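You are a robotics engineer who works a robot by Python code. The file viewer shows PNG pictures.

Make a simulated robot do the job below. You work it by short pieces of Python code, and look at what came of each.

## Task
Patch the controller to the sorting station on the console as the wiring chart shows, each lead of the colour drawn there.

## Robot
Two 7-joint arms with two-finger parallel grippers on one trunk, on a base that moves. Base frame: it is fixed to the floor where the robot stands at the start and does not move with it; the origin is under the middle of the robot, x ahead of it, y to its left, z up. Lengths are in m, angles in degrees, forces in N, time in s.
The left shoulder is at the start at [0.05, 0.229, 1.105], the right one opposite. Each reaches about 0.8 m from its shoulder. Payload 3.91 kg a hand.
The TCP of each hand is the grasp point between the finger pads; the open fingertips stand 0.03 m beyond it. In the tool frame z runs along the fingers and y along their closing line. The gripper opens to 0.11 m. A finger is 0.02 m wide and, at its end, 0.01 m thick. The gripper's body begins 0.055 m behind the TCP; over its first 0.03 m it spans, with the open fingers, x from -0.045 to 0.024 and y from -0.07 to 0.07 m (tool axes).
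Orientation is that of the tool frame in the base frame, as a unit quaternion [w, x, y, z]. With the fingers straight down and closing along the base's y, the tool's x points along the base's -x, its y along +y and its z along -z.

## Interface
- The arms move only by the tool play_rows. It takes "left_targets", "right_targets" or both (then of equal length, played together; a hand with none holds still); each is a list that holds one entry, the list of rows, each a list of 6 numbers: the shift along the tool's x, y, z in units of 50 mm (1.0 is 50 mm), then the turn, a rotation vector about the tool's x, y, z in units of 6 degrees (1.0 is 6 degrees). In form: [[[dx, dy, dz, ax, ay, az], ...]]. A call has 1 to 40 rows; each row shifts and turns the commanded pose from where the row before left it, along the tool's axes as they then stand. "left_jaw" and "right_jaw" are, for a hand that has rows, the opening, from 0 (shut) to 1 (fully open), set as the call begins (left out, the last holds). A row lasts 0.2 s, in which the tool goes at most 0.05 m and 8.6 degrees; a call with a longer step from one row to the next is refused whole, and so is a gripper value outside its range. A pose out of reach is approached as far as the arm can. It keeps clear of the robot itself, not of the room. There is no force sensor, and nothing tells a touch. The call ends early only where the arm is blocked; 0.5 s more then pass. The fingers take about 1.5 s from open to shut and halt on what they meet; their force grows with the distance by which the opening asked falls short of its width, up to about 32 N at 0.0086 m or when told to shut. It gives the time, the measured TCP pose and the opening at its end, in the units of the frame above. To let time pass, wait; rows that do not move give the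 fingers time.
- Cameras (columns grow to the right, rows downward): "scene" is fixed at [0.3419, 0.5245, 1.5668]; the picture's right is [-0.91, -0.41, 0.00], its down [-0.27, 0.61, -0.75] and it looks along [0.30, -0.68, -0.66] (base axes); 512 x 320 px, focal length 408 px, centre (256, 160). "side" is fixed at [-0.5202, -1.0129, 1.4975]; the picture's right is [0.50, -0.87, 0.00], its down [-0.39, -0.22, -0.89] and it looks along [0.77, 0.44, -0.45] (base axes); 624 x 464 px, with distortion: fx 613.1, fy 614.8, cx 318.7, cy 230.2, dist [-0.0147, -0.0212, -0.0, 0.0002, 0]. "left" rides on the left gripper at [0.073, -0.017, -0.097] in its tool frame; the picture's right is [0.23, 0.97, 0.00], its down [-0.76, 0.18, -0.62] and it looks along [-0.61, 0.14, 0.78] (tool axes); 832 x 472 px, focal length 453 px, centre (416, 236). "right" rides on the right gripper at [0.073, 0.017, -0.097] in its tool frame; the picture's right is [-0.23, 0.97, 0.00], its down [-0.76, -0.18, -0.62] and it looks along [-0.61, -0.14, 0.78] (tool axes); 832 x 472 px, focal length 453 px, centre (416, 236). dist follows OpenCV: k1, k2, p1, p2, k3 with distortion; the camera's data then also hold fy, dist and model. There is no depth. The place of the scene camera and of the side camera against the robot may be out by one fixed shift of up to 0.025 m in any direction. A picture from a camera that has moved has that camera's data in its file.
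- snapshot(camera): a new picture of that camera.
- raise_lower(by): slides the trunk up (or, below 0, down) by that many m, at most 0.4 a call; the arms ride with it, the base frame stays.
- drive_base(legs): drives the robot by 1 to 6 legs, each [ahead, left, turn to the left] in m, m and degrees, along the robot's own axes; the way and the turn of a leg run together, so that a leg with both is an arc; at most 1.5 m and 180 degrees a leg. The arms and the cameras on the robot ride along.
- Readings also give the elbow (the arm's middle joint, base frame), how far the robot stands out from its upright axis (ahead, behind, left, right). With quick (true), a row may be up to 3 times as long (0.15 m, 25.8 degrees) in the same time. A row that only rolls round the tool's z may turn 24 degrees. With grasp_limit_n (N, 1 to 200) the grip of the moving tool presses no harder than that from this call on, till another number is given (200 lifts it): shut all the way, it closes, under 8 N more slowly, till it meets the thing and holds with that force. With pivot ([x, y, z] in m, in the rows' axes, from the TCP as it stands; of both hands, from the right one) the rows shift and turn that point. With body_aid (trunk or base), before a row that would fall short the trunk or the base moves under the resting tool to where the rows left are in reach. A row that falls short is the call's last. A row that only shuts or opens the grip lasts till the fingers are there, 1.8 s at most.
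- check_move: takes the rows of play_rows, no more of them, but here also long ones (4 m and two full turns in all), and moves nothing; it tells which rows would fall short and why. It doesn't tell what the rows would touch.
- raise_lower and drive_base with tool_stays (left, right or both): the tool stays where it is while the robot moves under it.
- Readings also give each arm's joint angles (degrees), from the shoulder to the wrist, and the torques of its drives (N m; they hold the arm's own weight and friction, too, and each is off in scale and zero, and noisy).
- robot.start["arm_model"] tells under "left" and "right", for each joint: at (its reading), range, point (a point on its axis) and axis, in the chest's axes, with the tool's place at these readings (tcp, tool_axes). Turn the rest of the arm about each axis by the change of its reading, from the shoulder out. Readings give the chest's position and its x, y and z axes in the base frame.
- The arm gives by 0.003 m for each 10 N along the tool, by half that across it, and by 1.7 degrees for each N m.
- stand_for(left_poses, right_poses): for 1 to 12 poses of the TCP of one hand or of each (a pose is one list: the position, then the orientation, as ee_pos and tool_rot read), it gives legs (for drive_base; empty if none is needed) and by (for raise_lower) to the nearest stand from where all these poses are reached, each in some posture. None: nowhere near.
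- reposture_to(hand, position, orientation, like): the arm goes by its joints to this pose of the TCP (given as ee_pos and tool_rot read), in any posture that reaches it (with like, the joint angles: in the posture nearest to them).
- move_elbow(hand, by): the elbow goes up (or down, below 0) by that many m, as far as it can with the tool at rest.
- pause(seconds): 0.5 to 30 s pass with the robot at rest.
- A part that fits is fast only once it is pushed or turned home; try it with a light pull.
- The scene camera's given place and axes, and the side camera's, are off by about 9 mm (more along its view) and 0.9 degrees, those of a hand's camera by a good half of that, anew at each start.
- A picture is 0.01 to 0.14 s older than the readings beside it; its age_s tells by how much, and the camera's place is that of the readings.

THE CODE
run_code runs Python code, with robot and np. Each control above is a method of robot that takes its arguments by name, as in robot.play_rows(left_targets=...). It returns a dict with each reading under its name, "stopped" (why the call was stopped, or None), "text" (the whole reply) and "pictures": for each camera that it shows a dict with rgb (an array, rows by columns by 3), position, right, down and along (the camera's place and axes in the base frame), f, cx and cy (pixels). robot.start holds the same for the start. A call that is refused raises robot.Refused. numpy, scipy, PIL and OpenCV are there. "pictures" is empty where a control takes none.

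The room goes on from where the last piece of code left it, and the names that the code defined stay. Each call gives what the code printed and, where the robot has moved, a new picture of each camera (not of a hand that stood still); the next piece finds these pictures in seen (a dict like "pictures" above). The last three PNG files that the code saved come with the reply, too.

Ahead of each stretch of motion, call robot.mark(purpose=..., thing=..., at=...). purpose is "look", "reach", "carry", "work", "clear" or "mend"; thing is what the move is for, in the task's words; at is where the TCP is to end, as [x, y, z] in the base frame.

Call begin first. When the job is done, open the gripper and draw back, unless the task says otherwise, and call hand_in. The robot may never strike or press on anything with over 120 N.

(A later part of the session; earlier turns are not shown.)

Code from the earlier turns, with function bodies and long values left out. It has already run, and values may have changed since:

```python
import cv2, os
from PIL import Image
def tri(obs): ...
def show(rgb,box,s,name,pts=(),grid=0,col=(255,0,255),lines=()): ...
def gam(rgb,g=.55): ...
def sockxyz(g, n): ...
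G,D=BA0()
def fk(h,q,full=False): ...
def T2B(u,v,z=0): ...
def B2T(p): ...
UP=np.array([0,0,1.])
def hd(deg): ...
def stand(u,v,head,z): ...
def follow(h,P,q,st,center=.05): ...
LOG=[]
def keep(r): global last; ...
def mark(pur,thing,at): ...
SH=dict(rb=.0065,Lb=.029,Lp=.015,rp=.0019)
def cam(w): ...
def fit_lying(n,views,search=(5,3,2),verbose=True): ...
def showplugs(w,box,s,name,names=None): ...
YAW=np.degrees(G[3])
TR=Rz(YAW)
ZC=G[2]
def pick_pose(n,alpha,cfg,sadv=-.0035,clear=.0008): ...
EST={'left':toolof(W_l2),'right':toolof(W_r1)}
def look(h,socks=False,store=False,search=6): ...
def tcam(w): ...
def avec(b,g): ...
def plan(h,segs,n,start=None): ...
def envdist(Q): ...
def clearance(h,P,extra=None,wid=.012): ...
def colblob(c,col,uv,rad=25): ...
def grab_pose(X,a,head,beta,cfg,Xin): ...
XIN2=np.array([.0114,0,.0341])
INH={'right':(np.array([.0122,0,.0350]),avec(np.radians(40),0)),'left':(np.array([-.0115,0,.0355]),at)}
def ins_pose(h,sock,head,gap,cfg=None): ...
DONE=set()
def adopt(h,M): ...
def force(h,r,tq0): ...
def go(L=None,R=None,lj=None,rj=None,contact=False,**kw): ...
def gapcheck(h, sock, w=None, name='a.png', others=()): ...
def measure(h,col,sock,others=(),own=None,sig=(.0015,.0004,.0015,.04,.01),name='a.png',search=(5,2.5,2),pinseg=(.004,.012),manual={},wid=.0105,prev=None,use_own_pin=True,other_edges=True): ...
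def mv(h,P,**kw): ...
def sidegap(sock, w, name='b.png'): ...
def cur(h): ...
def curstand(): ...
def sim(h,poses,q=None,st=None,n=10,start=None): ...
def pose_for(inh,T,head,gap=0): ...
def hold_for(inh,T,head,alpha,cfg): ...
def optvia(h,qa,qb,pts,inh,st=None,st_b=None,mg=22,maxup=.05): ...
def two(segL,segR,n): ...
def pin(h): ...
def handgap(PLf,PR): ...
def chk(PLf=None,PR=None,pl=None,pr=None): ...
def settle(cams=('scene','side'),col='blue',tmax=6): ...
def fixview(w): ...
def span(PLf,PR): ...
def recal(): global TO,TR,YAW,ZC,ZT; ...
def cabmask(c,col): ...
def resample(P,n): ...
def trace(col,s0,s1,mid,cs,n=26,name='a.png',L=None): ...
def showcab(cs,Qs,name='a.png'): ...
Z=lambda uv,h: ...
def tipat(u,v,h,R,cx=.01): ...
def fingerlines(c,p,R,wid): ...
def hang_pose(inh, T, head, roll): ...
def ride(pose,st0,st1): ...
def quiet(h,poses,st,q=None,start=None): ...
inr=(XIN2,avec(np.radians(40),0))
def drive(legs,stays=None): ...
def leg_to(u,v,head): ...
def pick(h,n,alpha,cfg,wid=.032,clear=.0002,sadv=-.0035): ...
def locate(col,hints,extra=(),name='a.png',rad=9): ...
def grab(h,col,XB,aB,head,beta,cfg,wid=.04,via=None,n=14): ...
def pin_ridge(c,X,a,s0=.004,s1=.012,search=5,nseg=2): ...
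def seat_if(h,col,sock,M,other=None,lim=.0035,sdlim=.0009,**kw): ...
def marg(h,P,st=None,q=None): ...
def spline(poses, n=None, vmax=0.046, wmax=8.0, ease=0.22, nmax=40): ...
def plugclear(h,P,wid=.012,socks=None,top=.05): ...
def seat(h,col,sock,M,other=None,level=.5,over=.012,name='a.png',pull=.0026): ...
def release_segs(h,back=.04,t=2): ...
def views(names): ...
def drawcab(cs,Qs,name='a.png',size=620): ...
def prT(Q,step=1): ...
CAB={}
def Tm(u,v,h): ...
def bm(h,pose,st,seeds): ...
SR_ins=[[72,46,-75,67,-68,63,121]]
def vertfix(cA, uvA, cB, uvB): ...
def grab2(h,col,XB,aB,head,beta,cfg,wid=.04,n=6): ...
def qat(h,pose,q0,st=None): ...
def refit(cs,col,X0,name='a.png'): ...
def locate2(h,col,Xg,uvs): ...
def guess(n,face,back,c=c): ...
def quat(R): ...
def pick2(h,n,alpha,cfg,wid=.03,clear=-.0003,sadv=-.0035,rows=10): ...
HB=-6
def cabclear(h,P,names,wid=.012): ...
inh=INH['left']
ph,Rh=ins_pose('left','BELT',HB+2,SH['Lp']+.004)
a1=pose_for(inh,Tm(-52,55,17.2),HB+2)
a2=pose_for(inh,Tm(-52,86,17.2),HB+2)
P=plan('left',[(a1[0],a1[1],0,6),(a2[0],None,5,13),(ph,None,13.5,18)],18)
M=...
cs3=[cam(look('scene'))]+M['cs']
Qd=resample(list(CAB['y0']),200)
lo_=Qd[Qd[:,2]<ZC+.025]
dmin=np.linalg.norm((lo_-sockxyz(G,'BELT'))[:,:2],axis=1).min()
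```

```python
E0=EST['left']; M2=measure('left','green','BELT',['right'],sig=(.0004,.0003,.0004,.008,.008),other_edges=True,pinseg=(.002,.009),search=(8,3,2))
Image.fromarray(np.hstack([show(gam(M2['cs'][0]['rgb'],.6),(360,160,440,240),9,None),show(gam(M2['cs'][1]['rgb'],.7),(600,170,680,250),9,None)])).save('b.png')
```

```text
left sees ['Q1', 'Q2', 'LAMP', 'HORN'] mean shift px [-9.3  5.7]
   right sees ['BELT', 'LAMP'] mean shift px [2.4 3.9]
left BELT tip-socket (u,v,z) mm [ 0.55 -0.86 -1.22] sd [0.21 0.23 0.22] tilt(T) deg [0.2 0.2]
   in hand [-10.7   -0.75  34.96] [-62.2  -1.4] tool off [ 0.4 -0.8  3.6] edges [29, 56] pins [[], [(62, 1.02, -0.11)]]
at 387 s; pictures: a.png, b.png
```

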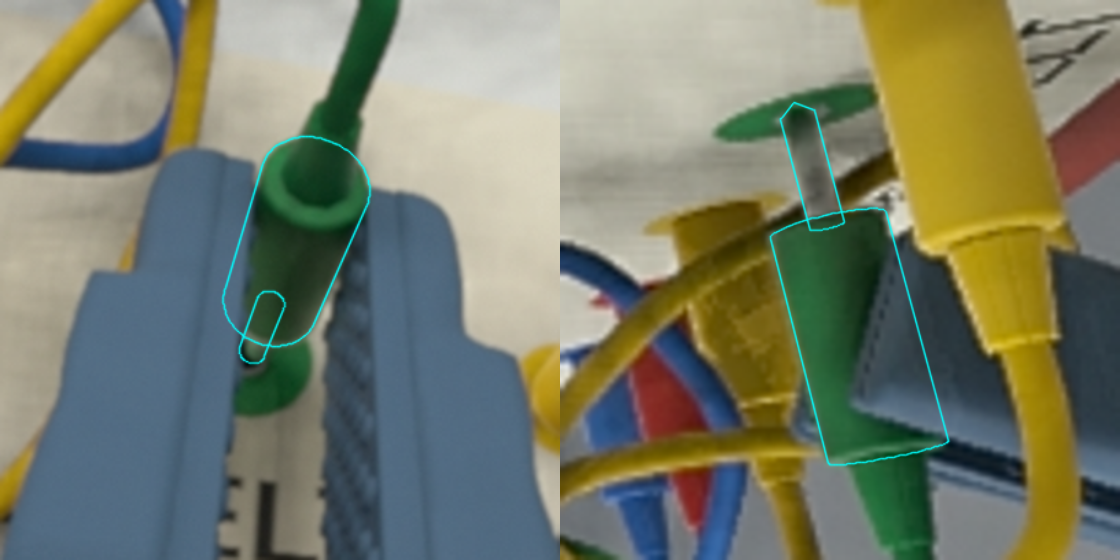

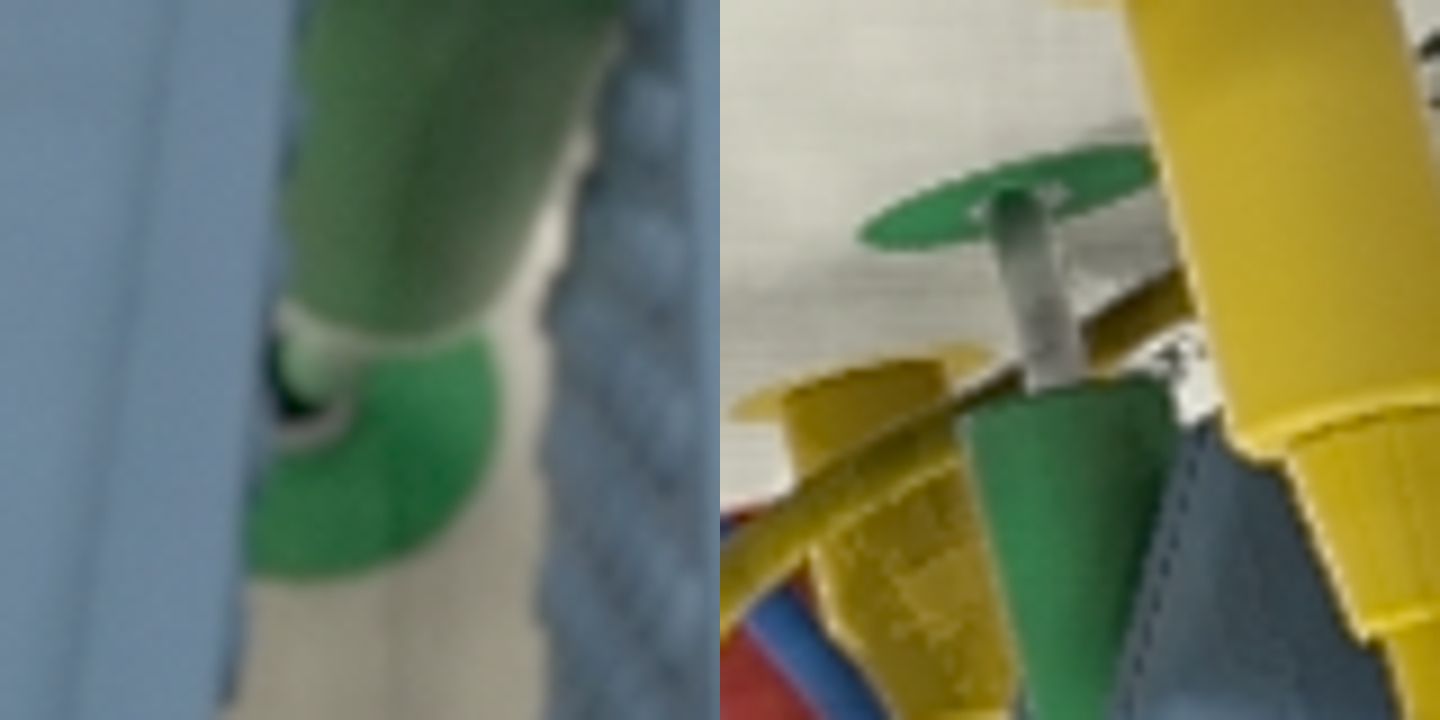

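```python
INH['left']=M2['inh']; pc,Rc=E0; d=TR@np.array([-.0006,.0012,0]); tq=np.array(LOG[-2]['left_joint torques']); zr=last['left_ee_pos'][2]
mark('work','green plug into BELT',pc+d-UP*.0095)
P=plan('left',[(pc+UP*.005,None,0,2),(pc+UP*.005+d,None,1.5,3),(pc+d-UP*.001,None,3,6)],6); r=mv('left',P,contact=True)
print('sank mm',(zr-r['left_ee_pos'][2])*1e3,force('left',r,tq))
M3=measure('left','green','BELT',['right'],sig=(.0004,.0003,.0004,.008,.008),other_edges=True,pinseg=(.001,.006),search=(8,3,2))
```

```text
left t 388.2 off mm [ 0.5 -0.3  1.7] deg [ 0.07 -0.03  0.12] w 0.0109 q [67.5, 15.9, -93.2, 105.9, 4.3, -78.0, -92.1] chest z 1.1147
sank mm 2.4999999999999467 [ 1.  -3.8 -3. ]
   left sees ['Q1', 'LAMP', 'HORN'] mean shift px [-3.2  3.8]
   right sees ['Q1', 'BELT', 'LAMP'] mean shift px [1.6 4.5]
left BELT tip-socket (u,v,z) mm [-0.13  1.01 -4.19] sd [0.22 0.26 0.2 ] tilt(T) deg [-0.   0.7]
   in hand [-10.72  -0.9   35.01] [-62.3  -1.7] tool off [ 0.4 -0.6  1.8] edges [29, 55] pins [[], [(61, 0.91, 0.14), (111, 0.99, -0.31)]]
at 388 s; pictures: scene, side, a.png
```

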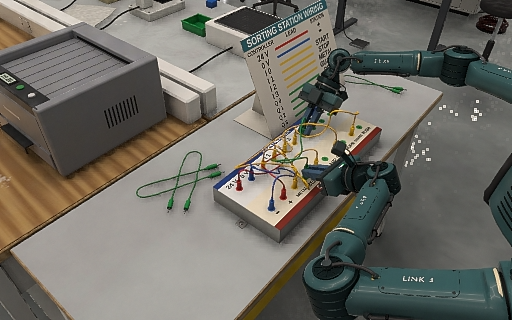

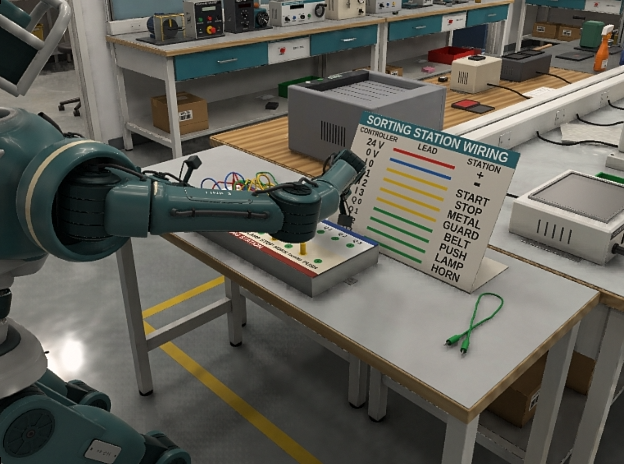

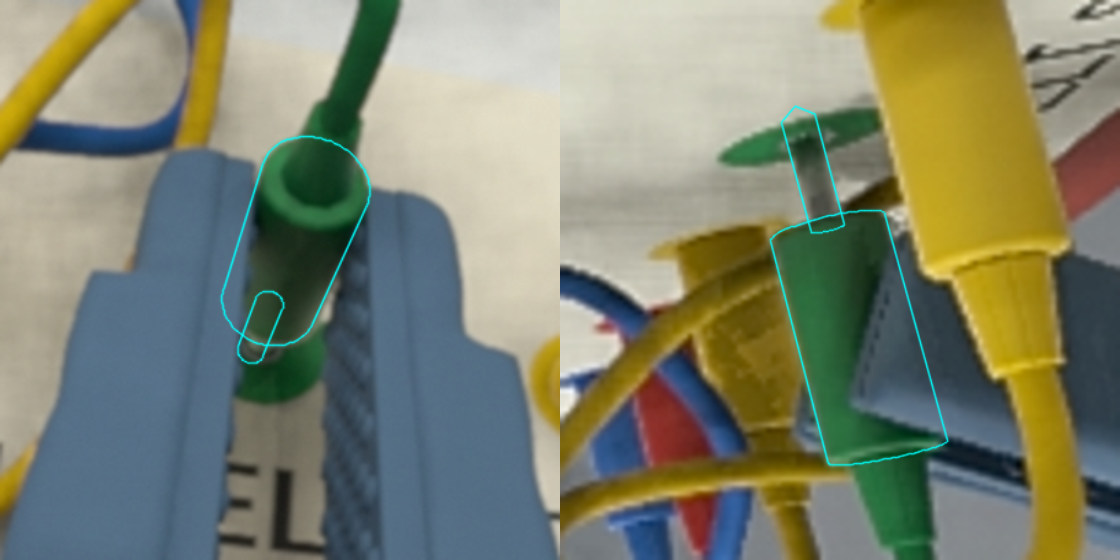

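```python
def finish(h,col,sock,togo,lag,tq0,other=None,over=.012,pull=.0026,name='b.png'):
    pn=EST[h][0]-UP*(togo-lag); z0=last[h+'_ee_pos'][2]
    P=plan(h,[(pn-UP*over,None,0,5.5)],6); r=mv(h,P,contact=True); F=force(h,r,tq0); zs=r[h+'_ee_pos'][2]
    left=togo-(z0-zs); print(' pressed: left to go mm',round(left*1e3,1),'force',F)
    g,_=gapcheck(h,sock,name=None)
    if min(g,left)>.0015 or left>.003: print('NOT HOME'); gapcheck(h,sock,name=name); return False
    up=min(.002,np.clip((g+left)/2,-.002,.001)+pull)
    mark('work','light pull on the %s plug in %s'%(col,sock),pn+UP*up)
    P=plan(h,[(pn+UP*up,None,0,3)],3); r=mv(h,P,contact=True); rise=r[h+'_ee_pos'][2]-zs
    print(' pulled to',round(up*1e3,1),': rise mm',round(rise*1e3,1),'force',force(h,r,tq0))
    g2,_=gapcheck(h,sock,name='g.png'); im=np.array(Image.open('g.png').resize((1000,500))); os.remove('g.png')
    if other: im=np.vstack([im,sidegap(sock,look(other,socks=True),name=None)])
    Image.fromarray(im).save(name)
    if min(rise,g2-g)<.0012: DONE.add(sock); return True
    print('CAME LOOSE?'); return False
print(finish('left','green','BELT',.0103,.0018,tq,'right'))
```

```text
left t 389.6 off mm [ 0.2 -0.7 11.2] deg [-0.54 -1.38  0.32] w 0.0109 q [66.0, 15.9, -94.4, 104.8, 0.8, -76.9, -90.5] chest z 1.1144
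 pressed: left to go mm -0.7 force [ -1.1  -1.5 -17.9]
   left sees ['Q1', 'LAMP'] mean shift px [ 0.5 -0.4]
left BELT gap mm -0.6 lateral [0.09 0.1 ] by ['Q1', 'LAMP'] cost 0.2
left t 390.4 off mm [ 1.9 -0.4 -1.4] deg [0.04 0.13 0.23] w 0.0109 q [66.6, 15.8, -93.8, 105.0, 3.3, -77.3, -91.5] chest z 1.1149
 pulled to 1.9 : rise mm 1.4 force [-0.  -2.2  2.9]
   left sees ['Q1', 'LAMP'] mean shift px [-2.2 -1.4]
left BELT gap mm -0.57 lateral [0.2  0.18] by ['Q1', 'LAMP'] cost 1.3
   right sees ['Q1', 'BELT', 'LAMP'] mean shift px [1.2 4.4]
True
at 390 s; pictures: scene, left, side, b.png
```

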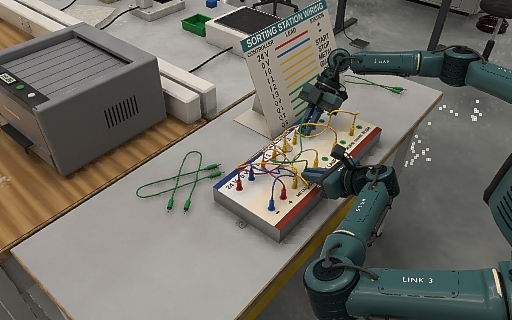

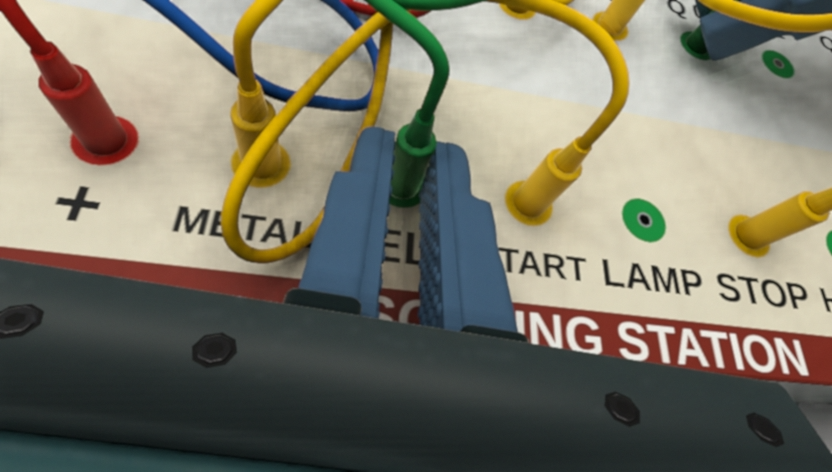

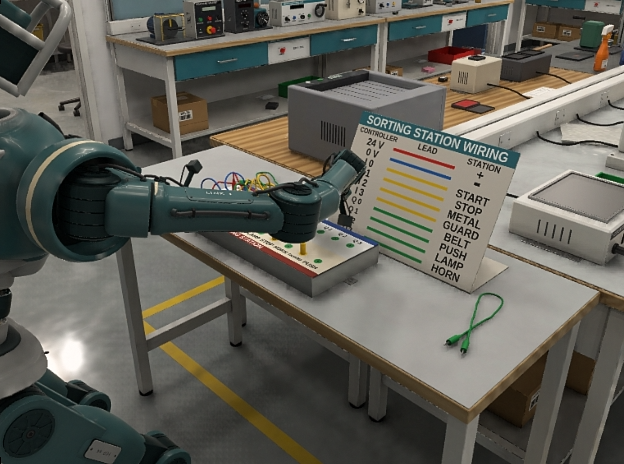

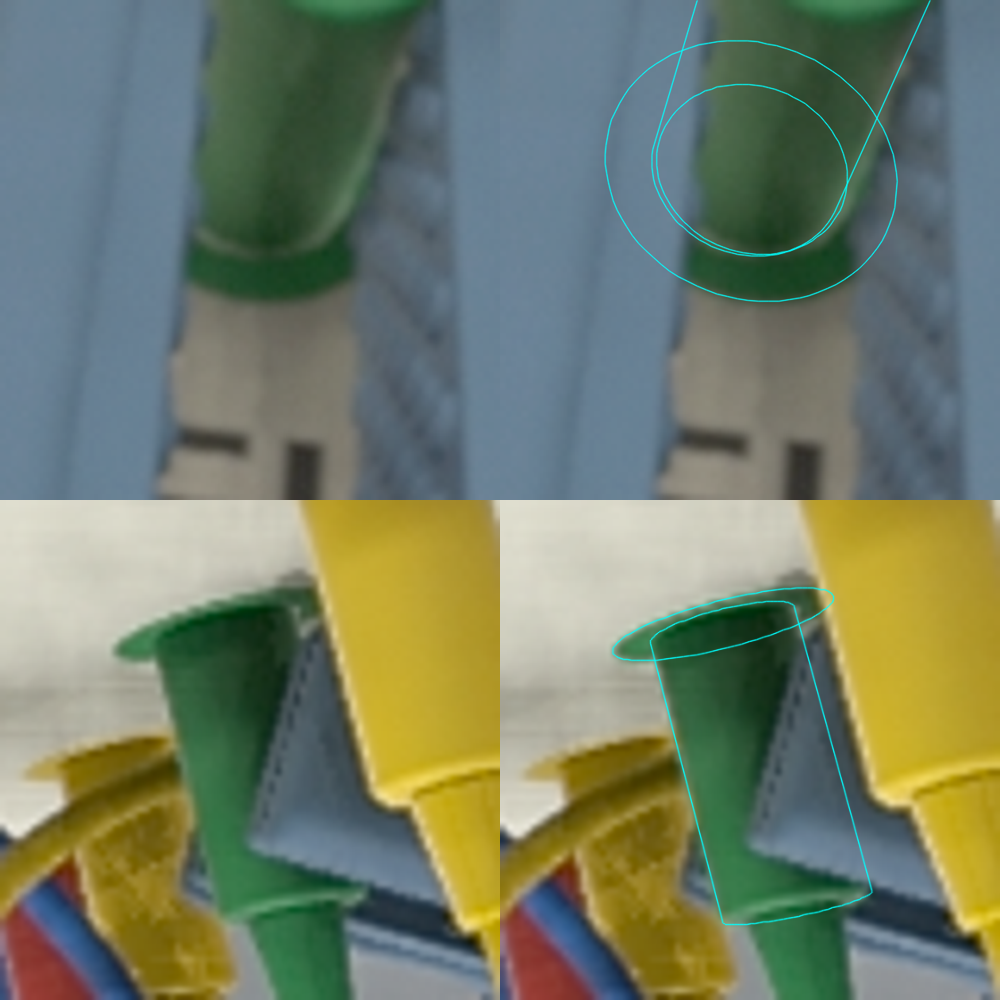

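```python
zt=curstand()[0][2]; inA=(np.array([-.011,0,.035]),avec(np.radians(-62),0))
SLf_pick=[[70,30,-50,40,80,-80,-10],[70,30,-60,40,70,-80,30]]; SLf_ins=[[67,16,-93,105,4,-70,-92],[70,0,-90,80,10,-40,-110]]
res=[]
for u in(-.54,-.5,-.46):
  for v in(-.16,-.08,0,.06):
    for hh in(-20,-10,0,10):
        st=stand(u,v,hh,zt); a=bm('left',pick_pose('GL3b',28,1),st,SLf_pick)
        if a[0]<8: continue
        b=bm('left',pose_for(inA,'PUSH',-15,-.012),st,SLf_ins); c_=bm('right',pose_for(inr,'Q1',86,-.012),st,SR_ins); d=bm('left',hang_pose(inA,T2B(.025,-.15,1.33),-25,28),st,[[120,0,-79,66,71,-46,-110]])
        res.append((round(min(a[0],b[0],c_[0],d[0])),u,v,hh,[(round(x[0]),np.degrees(x[1]).round().astype(int).tolist()) for x in(a,b,c_,d)]))
for x in sorted(res,key=lambda x:-x[0])[:8]: print(x)
```

```text
(15, -0.46, 0.06, -20, [(26, [66, 39, -60, 45, 95, -89, -94]), (15, [47, -7, -82, 91, -17, -100, -98]), (41, [74, 18, -80, 61, -68, 71, 109]), (38, [128, 19, -80, 96, 58, -77, -84])])
(12, -0.46, -0.08, -20, [(20, [67, 48, -59, 34, 96, -95, -112]), (12, [33, 15, -76, 121, -27, -103, -107]), (27, [75, 4, -83, 62, -74, 63, 123]), (29, [128, 43, -74, 115, 67, -78, -91])])
(12, -0.46, 0, -20, [(24, [66, 44, -60, 43, 97, -91, -100]), (12, [40, 2, -79, 105, -22, -103, -103]), (36, [74, 13, -81, 63, -71, 67, 115]), (37, [128, 29, -78, 106, 61, -78, -86])])
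at 390 s; pictures: none, as the robot has not moved
```

```python
def armclear(h,q,st):
    Pj=fk(h,np.asarray(q),True)[3]; pts=[st[0]+st[1]@np.asarray(p) for p in Pj]; S=np.vstack([np.linspace(pts[1],pts[3],10),np.linspace(pts[3],pts[5],10)]); T=np.array([B2T(p) for p in S])
    d=np.stack([np.abs(T[:,0])-.11,np.abs(T[:,1])-.25,T[:,2]-.935],1); db=np.linalg.norm(np.maximum(d,0),axis=1)
    dc=np.linalg.norm(S[:,None]-CAB['y3'][None],axis=2).min(1); dt=envdist(S)
    return round(float(min(db.min(),dc.min(),dt['chart'].min(),dt['table'].min())-.06),3)
for s_ in[(-.47,.08,-12),(-.45,.06,-10),(-.44,.04,-5),(-.47,.05,-18),(-.42,.02,0)]:
    st=stand(*s_,zt); a=bm('left',pick_pose('GL3b',28,1),st,SLf_pick); print(s_,round(a[0]),np.degrees(a[1]).round(),armclear('left',a[1],st))
for s_ in[(-.57,-.13,10),(-.57,-.08,5),(-.57,-.05,0),(-.55,-.1,0),(-.58,-.16,8),(-.55,-.15,0)]:
    st=stand(*s_,zt); b=bm('left',pose_for(inA,'PUSH',-18,-.012),st,SLf_ins); c_=bm('right',pose_for(inr,'Q1',86,-.012),st,SR_ins); d=bm('left',hang_pose(inA,T2B(.025,-.15,1.33),-25,28),st,[[120,0,-79,66,71,-46,-110]])
    print(s_,[(round(x[0]),np.degrees(x[1]).round().astype(int).tolist()) for x in(b,c_,d)],armclear('left',b[1],st),armclear('right',c_[1],st))
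```

```text
(-0.47, 0.08, -12) -8 [  75.   15.  -57.   16.   85.  -90. -105.] 0.025
(-0.45, 0.06, -10) 22 [  73.   18.  -60.   24.   88.  -91. -103.] 0.024
(-0.44, 0.04, -5) -2 [  77.    7.  -58.    8.   85.  -91. -112.] 0.027
(-0.47, 0.05, -18) 24 [  69.   32.  -59.   34.   92.  -91. -100.] 0.023
(-0.42, 0.02, 0) 6 [  77.    4.  -60.    8.   85.  -92. -113.] 0.027
(-0.57, -0.13, 10) [(26, [61, 3, -91, 95, 2, -67, -103]), (45, [74, 30, -79, 64, -73, 59, 127]), (35, [117, 12, -76, 74, 77, -46, -122])] 0.065 0.022
(-0.57, -0.08, 5) [(22, [60, -1, -90, 91, 0, -71, -101]), (50, [74, 27, -78, 58, -70, 63, 119]), (34, [118, 11, -77, 74, 71, -49, -114])] 0.065 0.022
(-0.57, -0.05, 0) [(22, [60, -1, -89, 89, -1, -74, -99]), (44, [75, 21, -77, 50, -69, 67, 113]), (36, [119, 13, -77, 76, 67, -52, -109])] 0.065 0.022
(-0.55, -0.1, 0) [(31, [59, 8, -90, 102, -2, -78, -99]), (42, [75, 19, -79, 57, -72, 62, 121]), (45, [118, 22, -76, 86, 68, -54, -109])] 0.065 0.022
(-0.58, -0.16, 8) [(33, [62, 10, -91, 99, 2, -66, -102]), (43, [75, 20, -79, 53, -72, 60, 124]), (41, [115, 18, -74, 76, 78, -47, -125])] 0.065 0.022
(-0.55, -0.15, 0) [(34, [59, 18, -90, 110, -2, -76, -99]), (35, [76, 12, -81, 53, -73, 61, 124]), (53, [117, 30, -74, 90, 72, -54, -114])] 0.065 0.022
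at 390 s; pictures: none, as the robot has not moved
```

```python
SL3=(-.455,.07,-16); SR3=(-.56,-.10,2); st1=stand(*SL3,zt)
pg,Rg=pick_pose('GL3b',28,1,clear=-.0003); pre=pg-Rg[:,2]*.07; hi_=(pre+UP*.055,Rg); p_,R_=ride(hi_,st1,curstand()); print(B2T(p_))
pl_,Rl_=EST['left']; pr_,Rr_=EST['right']; wr_=pose_for(inr,T2B(.035,-.225,1.0),80)
PLf,PR=two([(pl_-UP*.002,None,0,1),(pl_-Rl_[:,2]*.06,None,2,7),(T2B(-.15,.2,1.0),None,4.5,14),(None,R_,8,25),(p_,None,11,25)],[(pr_-UP*.002,None,0,1),(pr_-Rr_[:,2]*.11,None,2,9),(wr_[0],wr_[1],6,14)],25)
ok=chk(PLf,PR); print(marg('left',PLf),plugclear('left',PLf[2:],wid=.02,top=.07,socks=DONE-{'BELT'}),cabclear('left',PLf[6:],['y0','blue','y3']),cabclear('right',PR,['y3']))
sts=[stand(*(np.array([-.583,.038,8.7])*(1-k)+np.array(SL3)*k),zt) for k in np.linspace(0,1,8)]
print([B2T(ride(PLf[-1],curstand(),s)[0]).round(2).tolist() for s in sts],clearance('left',[ride(PLf[-1],curstand(),s) for s in sts]))
Q,E=follow('left',PLf,cur('left'),curstand(),center=.06); print([armclear('left',Q[-1],s) for s in sts],quiet('left',[(pre,Rg),(pg,Rg)],st1,q=Q[-1],start=hi_))
```

```text
[-0.0358  0.4372  0.9475]
left 38 rows {('finger', 'console'): (2.7, 3)}
right 38 rows {('finger', 'console'): (4.1, 3)}
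hands apart 0.122
every row is in reach
(0.0, [38, 38, 35, 26, 19, 13, 11, 15, 26, 30, 27, 22, 19], [84, 35, -71, 38, 103, -98, -93]) {'START': 20.5, 'METAL': 15.5} {'y0': (14, 0), 'blue': (10, 0), 'y3': (97, 0)} {'y3': (31, 2)}
[[-0.04, 0.44, 0.95], [0.01, 0.41, 0.95], [0.05, 0.38, 0.95], [0.08, 0.34, 0.95], [0.12, 0.31, 0.95], [0.15, 0.28, 0.95], [0.18, 0.24, 0.95], [0.21, 0.2, 0.95]] {}
[0.246, 0.225, 0.203, 0.185, 0.169, 0.152, 0.136, 0.124] [([79, 34, -72, 36, 103, -93, -97], 0.0, 17), ([72, 32, -71, 39, 101, -86, -95], 0.0, 22)]
at 390 s; pictures: scene, side
```

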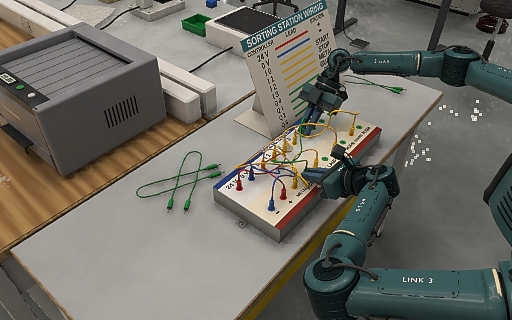

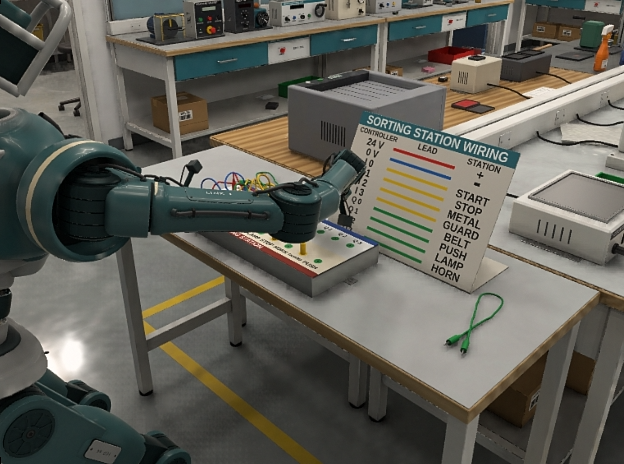

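```python
PLf,PR=two([(pl_-UP*.002,None,0,1),(pl_-Rl_[:,2]*.06,None,2,7),(T2B(-.15,.2,1.0),None,4.5,16),(None,R_,6,32),(p_,None,13,32)],[(pr_-UP*.002,None,0,1),(pr_-Rr_[:,2]*.11,None,2,9),(wr_[0],wr_[1],6,15)],32)
print(marg('left',PLf),cabclear('left',PLf[6:],['y0','blue','y3']),plugclear('left',PLf[2:],wid=.02,top=.07,socks=DONE-{'BELT'}))
if chk(PLf,PR):
    mark('reach','green lead for Q1-PUSH',pg); r=go(L=PLf,R=PR,lj=.02,rj=.021)
    show(gam(look('scene')['c']['rgb'],.8),(210,80,390,230),7,'b.png')
    r=drive([leg_to(*SL3)],stays='right')
    w=look('left'); fit_lying('GL3b',[w],search=(10,5,3,2)); fit_lying('GL3a',[w],search=(10,5,3,2)); showplugs(w,(200,0,700,330),3,'a.png',['GL3a','GL3b'])
```

```text
(0.0, [38, 37, 26, 19, 12, 15, 24, 29, 28, 23, 19], [84, 35, -72, 38, 103, -98, -93]) {'y0': (30, 0), 'blue': (24, 0), 'y3': (118, 0)} {'START': 20.5, 'METAL': 15.5}
left 32 rows {('finger', 'console'): (2.7, 2)}
right 32 rows {('finger', 'console'): (4.1, 2)}
hands apart 0.122
every row is in reach
left t 397.2 off mm [-0.6 -1.3  0.1] deg [-0.02  0.25  0.14] w 0.0196 q [77.5, 31.4, -49.0, 37.9, 84.4, -104.3, -92.6] chest z 1.1144
right t 397.2 off mm [-0.7 -0.5  0.8] deg [-0.12 -0.16  0.12] w 0.0214 q [91.2, 58.1, -78.6, 62.6, -58.8, 84.4, 114.7] chest z 1.1144
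t 401.4 stand T [-0.457  0.068  1.115] heading -15.7 L [0.207 0.204 0.948] R [ 0.031 -0.239  1.034] [90.4, 40.2, -78.0, 70.9, -58.1, 83.7, 116.5] [0.667, 0.295, 0.454, 0.48]
GL3b [ 0.7638 -0.1843] -129.6 moved [1.4 1.1] [(43, 0.19)]
GL3a [ 0.7395 -0.1616] -132.1 moved [-0.   2.2] [(15, 0.19)]
at 401 s; pictures: scene, right, left, side, b.png, a.png
```

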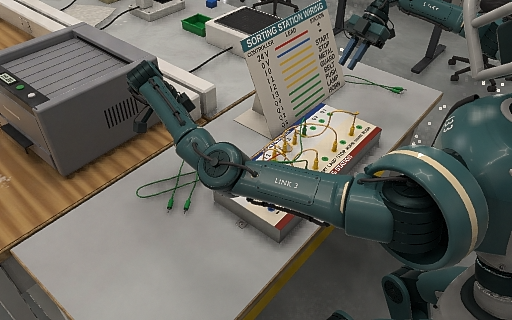

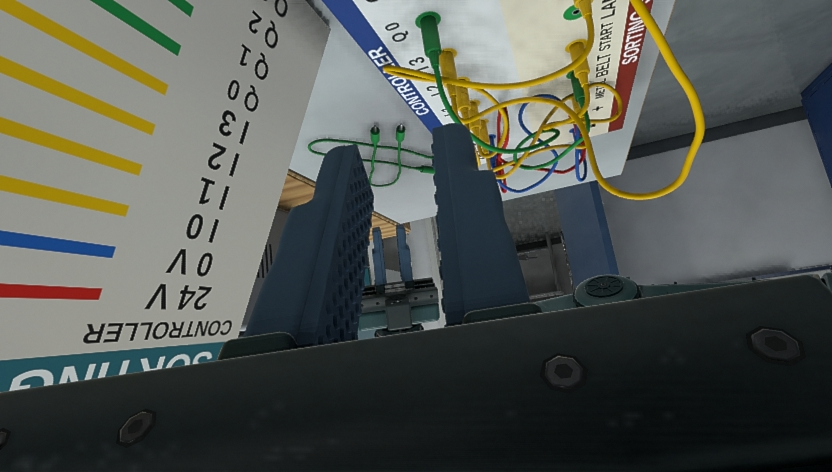

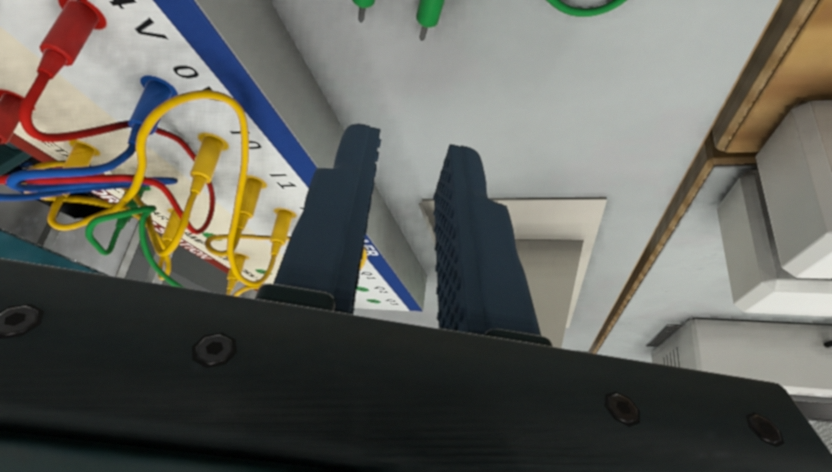

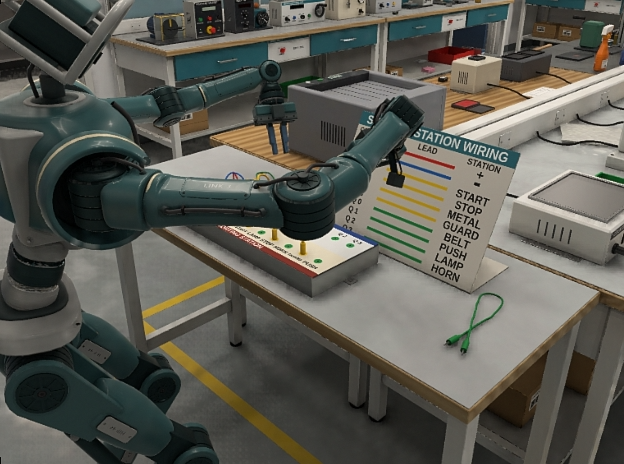

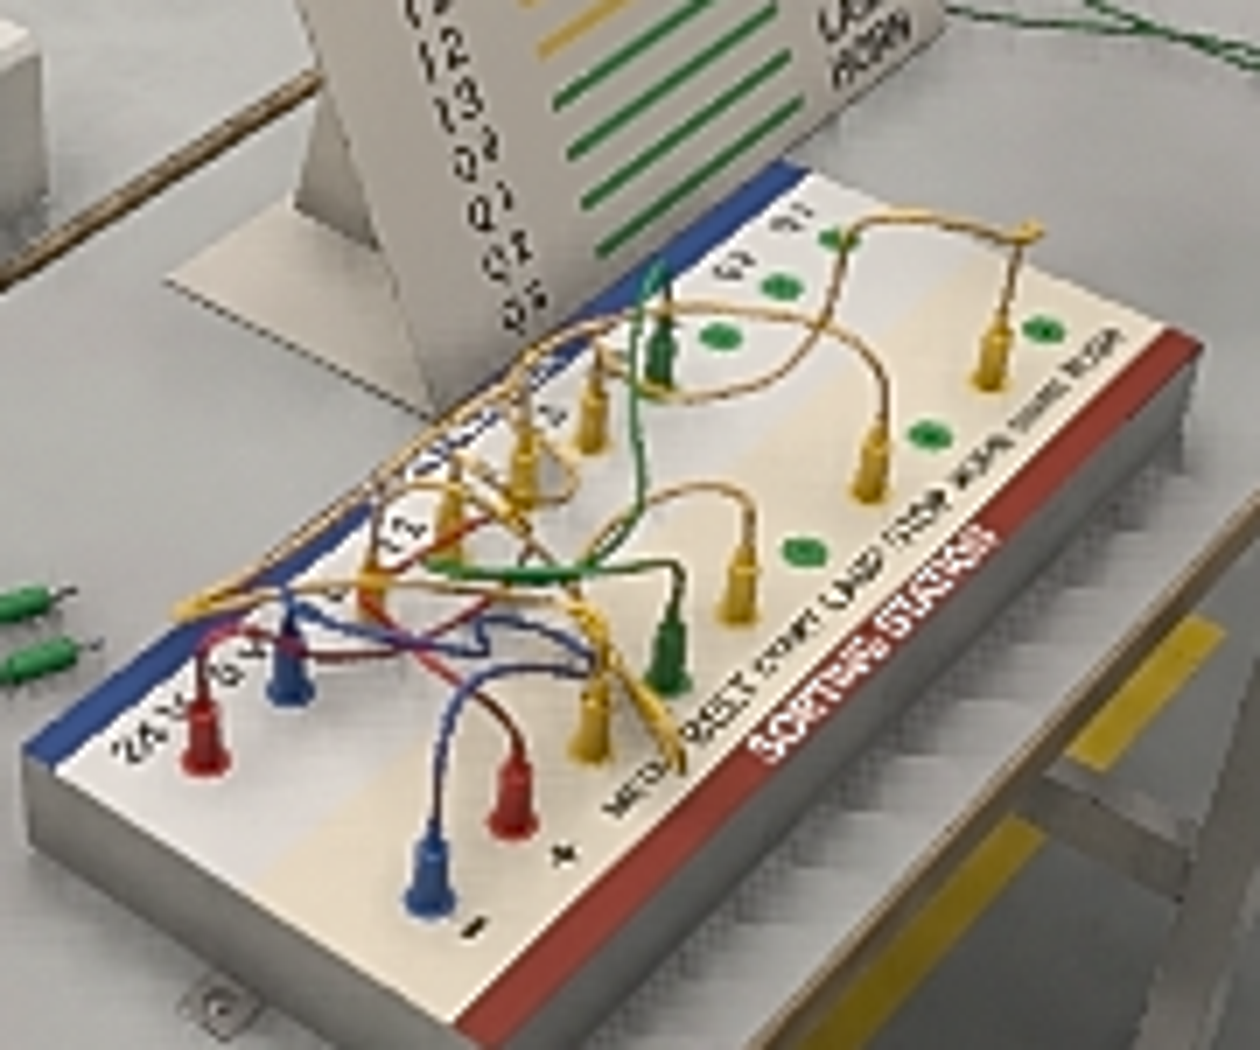

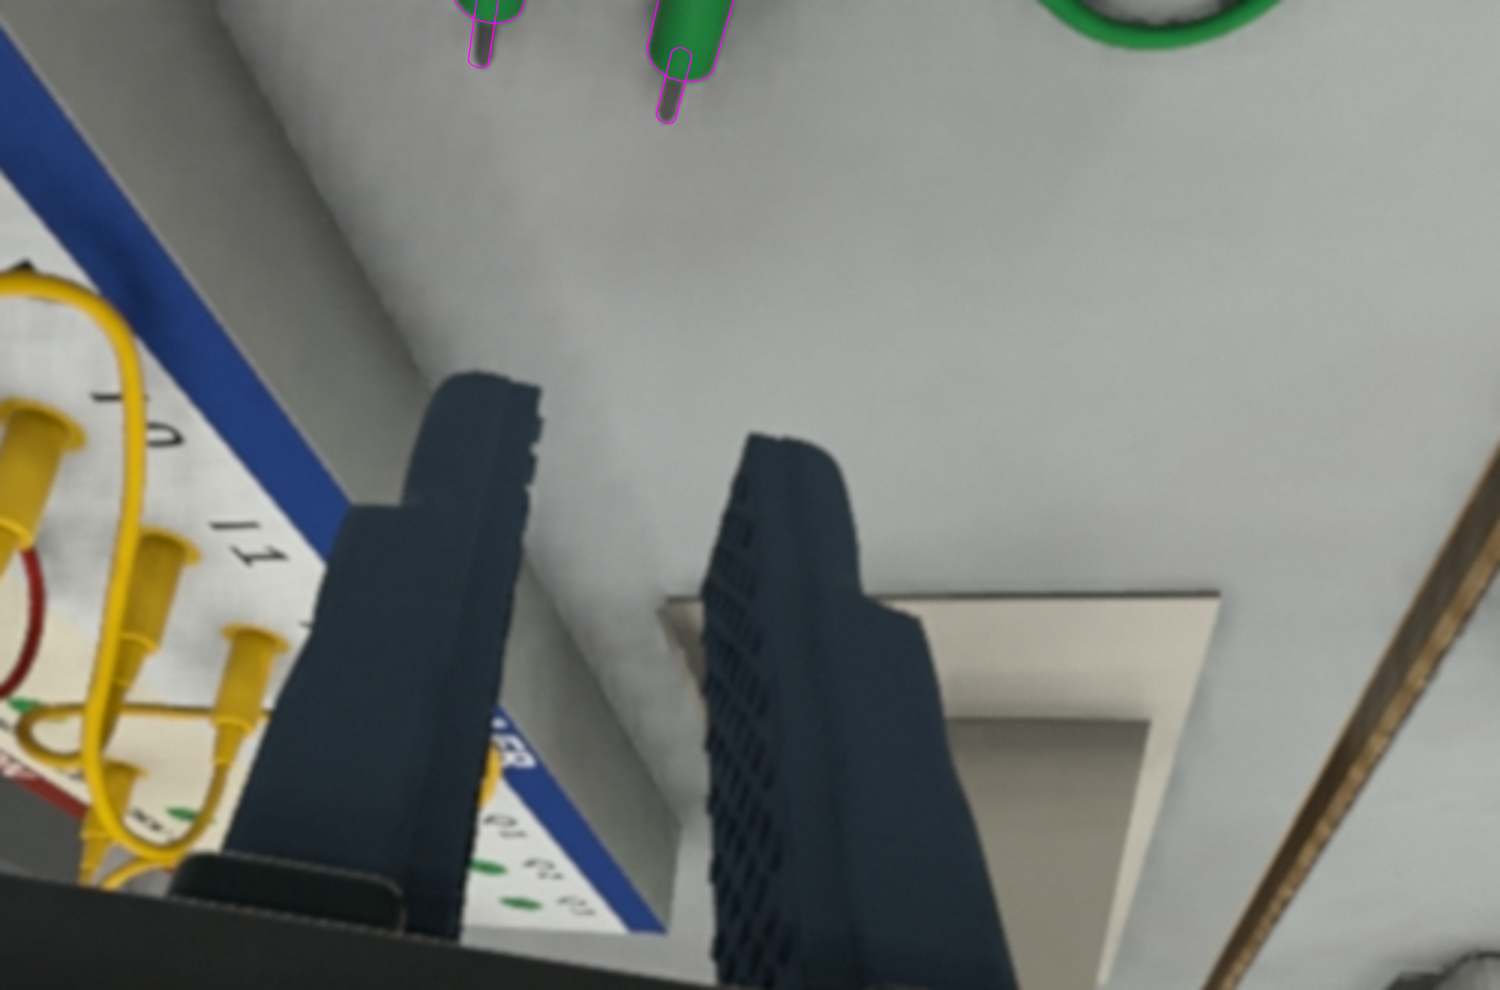

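```python
pg,Rg=pick_pose('GL3b',28,1,clear=-.0008,sadv=-.003); q=follow('left',plan('left',[(pg,Rg,0,8)],8),cur('left'),curstand(),center=0.)[0][-1]
ac=armclear('left',q,curstand()); print(B2T(np.array(last['left_elbow'])),np.degrees(q).round(),ac)
if ac>.015: print(pick2('left','GL3b',28,1,wid=.028,clear=-.0008,sadv=-.003),INH['left'],B2T(np.array(last['left_elbow'])))
```

```text
[-0.0491  0.346   1.0679] [ 66.  28. -50.  37.  83. -92. -96.] 0.02
left 10 rows {('finger', 'table'): (-0.8, 10)}
hands apart 0.414
every row is in reach
left t 403.6 off mm [-0.2  0.5 -0.1] deg [ 0.02  0.14 -0.17] w 0.0276 q [66.3, 27.9, -47.5, 37.6, 81.2, -93.7, -95.5] chest z 1.1092
in hand X mm [-13.38  -0.01  37.24] beta,gam [-61.6  -0.3] sd [0.29 0.05 0.41] [0.4 0.2] tip [-26.14  -0.08  44.13] [(93, 0.15)]
planned [-11.4  -0.   33.8]
trim [-2.2 -2.6 -1.5]
left t 404.3 off mm [ 0.2 -0.9  1.6] deg [-0.01 -0.04  0.02] w 0.0105 q [65.9, 28.0, -47.4, 38.5, 81.2, -93.6, -94.9] chest z 1.1092
in hand X mm [-10.9   -0.43  34.72] beta,gam [-61.8  -0.2] sd [0.38 0.13 0.57] [0.8 0.6] tip [-23.67  -0.48  41.58] [(18, 0.3)]
True (array([-0.0109, -0.0004,  0.0347]), array([-0.8812, -0.0035,  0.4727])) [-0.0581  0.3321  1.0051]
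at 404 s; pictures: scene, left, side, a.png
```

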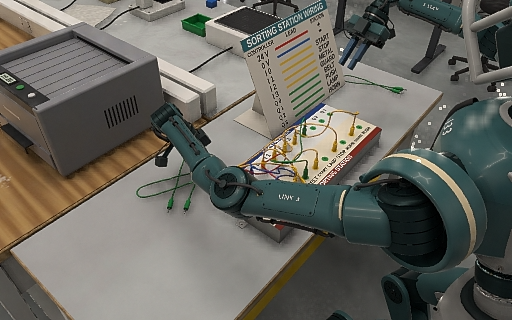

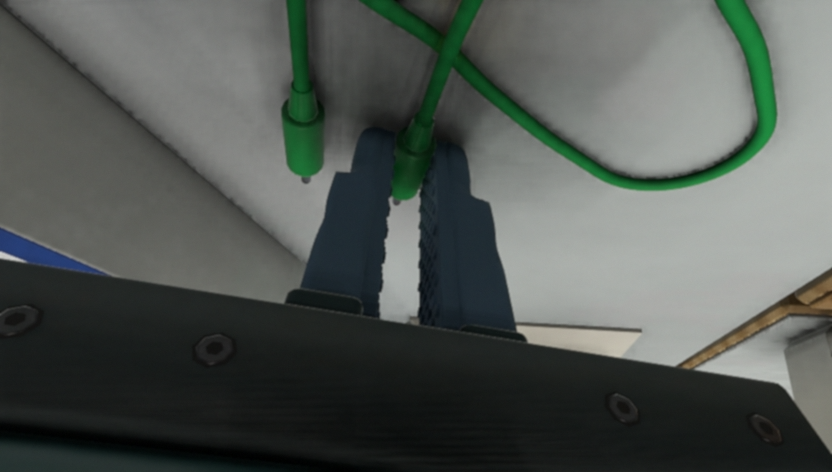

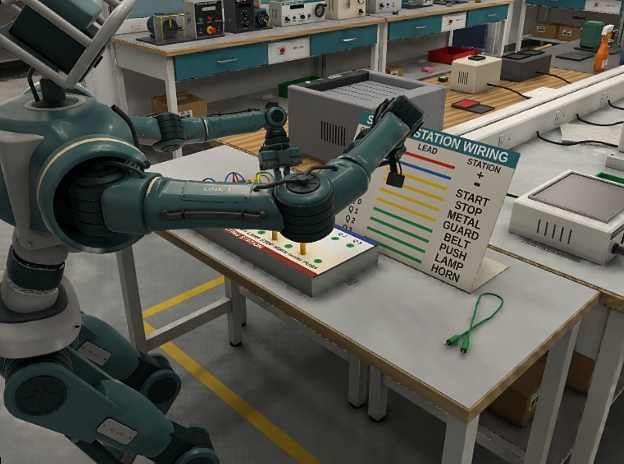

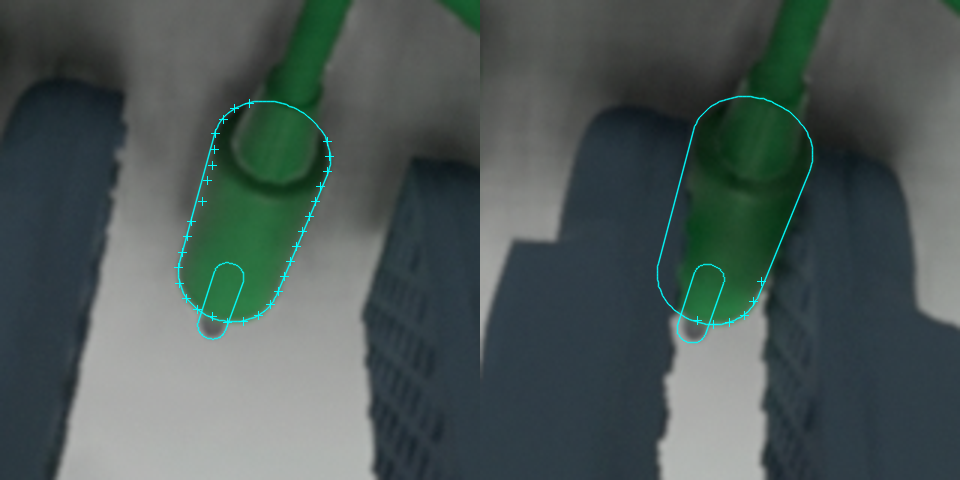

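```python
inh=INH['left']; p0,R0=EST['left']; zt=curstand()[0][2]; stW=stand(*SR3,zt)
hp=hang_pose(inh,T2B(.022,-.15,1.335),-25,28); a=qat('left',hp,[125,15,-78,90,60,-70,-90]); print(a,qat('left',hp,a[0],stW)); qh=np.radians(a[0])
vs=optvia('left',cur('left'),qh,[T2B(.195,.19,.94),T2B(.195,.2,1.11),T2B(.175,.18,1.27),T2B(.09,.04,1.35)],inh,mg=16)
P=spline([(p0,R0),(p0+UP*.03,R0)]+vs+[hp],n=37); print(len(P)-1,marg('left',P)); print([B2T(p+R@inh[0]).round(2).tolist() for p,R in P[::3]])
ok=len(P)<=41 and chk(P,None,pin('left'))
```

```text
([128, 12, -78, 90, 59, -75, -86], 0.0, 35) ([118, 18, -75, 81, 71, -53, -113], 0.0, 41)
   via [76, 40, -52, 60, 83, -98, -96] tool head -90 pitch -70 pin(T) [-0.54 -0.82 -0.2 ]
   via [94, 46, -56, 72, 83, -99, -98] tool head -45 pitch -63 pin(T) [-0.5  -0.74 -0.45]
   via [112, 44, -59, 76, 78, -96, -102] tool head -27 pitch -45 pin(T) [-0.33 -0.67 -0.66]
   via [123, 32, -65, 88, 73, -90, -95] tool head -28 pitch -29 pin(T) [-0.18 -0.56 -0.81]
37 (0.0, [22, 21, 19, 20, 20, 21, 22, 25, 26, 29, 33, 38, 36], [128, 12, -78, 90, 59, -75, -86])
[[0.18, 0.15, 0.8], [0.18, 0.15, 0.82], [0.19, 0.16, 0.88], [0.2, 0.19, 0.96], [0.2, 0.2, 1.04], [0.19, 0.2, 1.12], [0.19, 0.19, 1.21], [0.17, 0.17, 1.28], [0.13, 0.11, 1.33], [0.09, 0.04, 1.35], [0.06, -0.04, 1.35], [0.03, -0.11, 1.34], [0.02, -0.15, 1.34]]
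left 37 rows {('finger', 'table'): (-2.3, 0), ('pin', 'table'): (3.3, 0)}
hands apart 0.195
every row is in reach
at 404 s; pictures: scene, side
```

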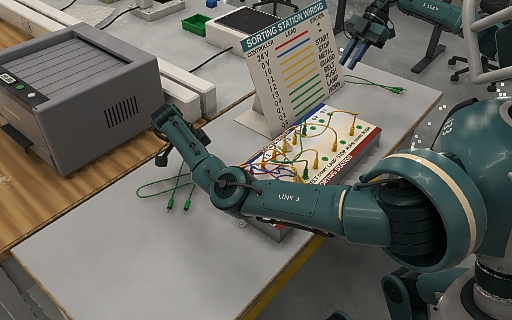

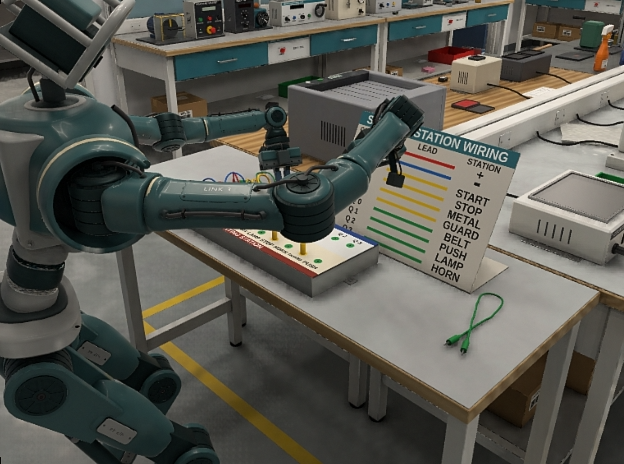

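```python
mark('carry','green lead for Q1-PUSH',hp[0]); r=mv('left',P); r=drive([leg_to(*SR3)],stays='both'); print(r['left_joint angles'])
```

```text
left t 412.1 off mm [-1.4 -0.6 -0.5] deg [-0.   -0.05 -0.19] w 0.0105 q [113.4, 6.9, -59.9, 90.0, 45.2, -86.8, -95.8] chest z 1.1064
t 417.0 stand T [-0.561 -0.101  1.107] heading 2.3 L [-0.002 -0.129  1.352] R [ 0.031 -0.237  1.034] [92.0, 40.2, -79.5, 71.8, -63.4, 73.8, 132.4] [0.637, 0.295, 0.35, 0.48]
[105.7, 12.2, -54.1, 80.6, 57.6, -66.3, -120.2]
at 417 s; pictures: scene, left, side
```

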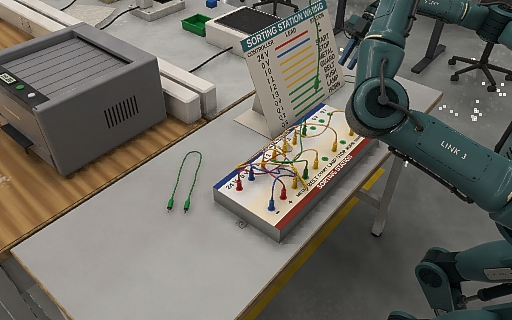

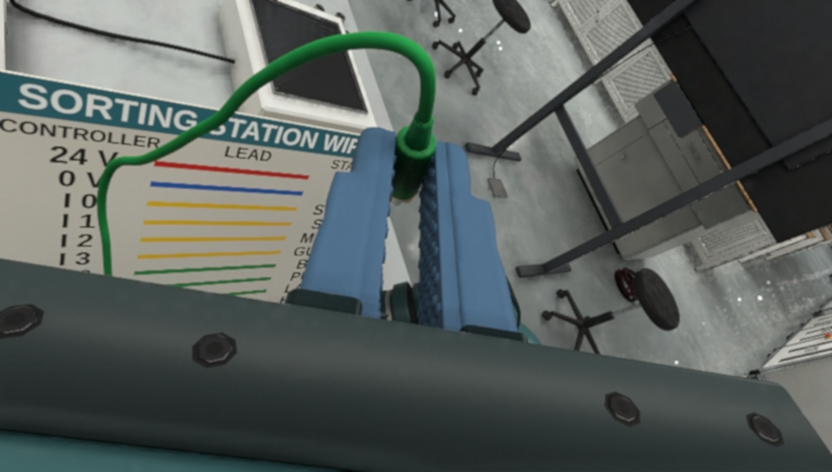

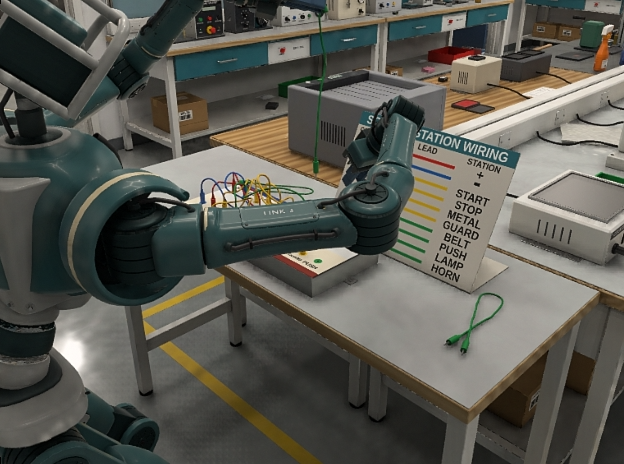

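```python
cs=views(['scene','side']); uvs=[colblob(cs[0],'green',(317,84),5),colblob(cs[1],'green',(316,167),6)]
Xc,e=tri(list(zip(cs,[np.array(u) for u in uvs]))); print(B2T(Xc),np.round(e,1).tolist())
XB,aB=refit(cs,'green',Xc-UP*.014,'b.png')
pb,Rb=grab_pose(XB,-UP,80,39,2,XIN2); f=hd(80+YAW); P=plan('right',[(pb-f*.05,Rb,0,7)],7)
if chk(None,P) and np.abs(e).max()<4:
    mark('reach','green lead, second plug',pb); r=go(R=P,rj=.04); XB,aB=refit(views(['side','right']),'green',XB)
```

```text
[ 0.0489 -0.0963  1.0082] [[-0.5, -1.4], [-1.0, 1.5]]
plug T [ 0.0483 -0.0999  0.9921] dir [ 0.036  0.025 -0.999] 34 [18, 21]
right 7 rows {}
hands apart 0.149
every row is in reach
right t 419.1 off mm [-0.3 -1.4 -0.7] deg [ 0.21 -0.09  0.07] w 0.0402 q [92.3, 30.7, -81.3, 69.4, -66.5, 69.6, 138.4] chest z 1.1069
   right sees [] mean shift px 
plug T [ 0.0483 -0.0978  0.9909] dir [-0.002  0.017 -1.   ] 101 [19, 99]
at 419 s; pictures: scene, right, side, b.png, a.png
```

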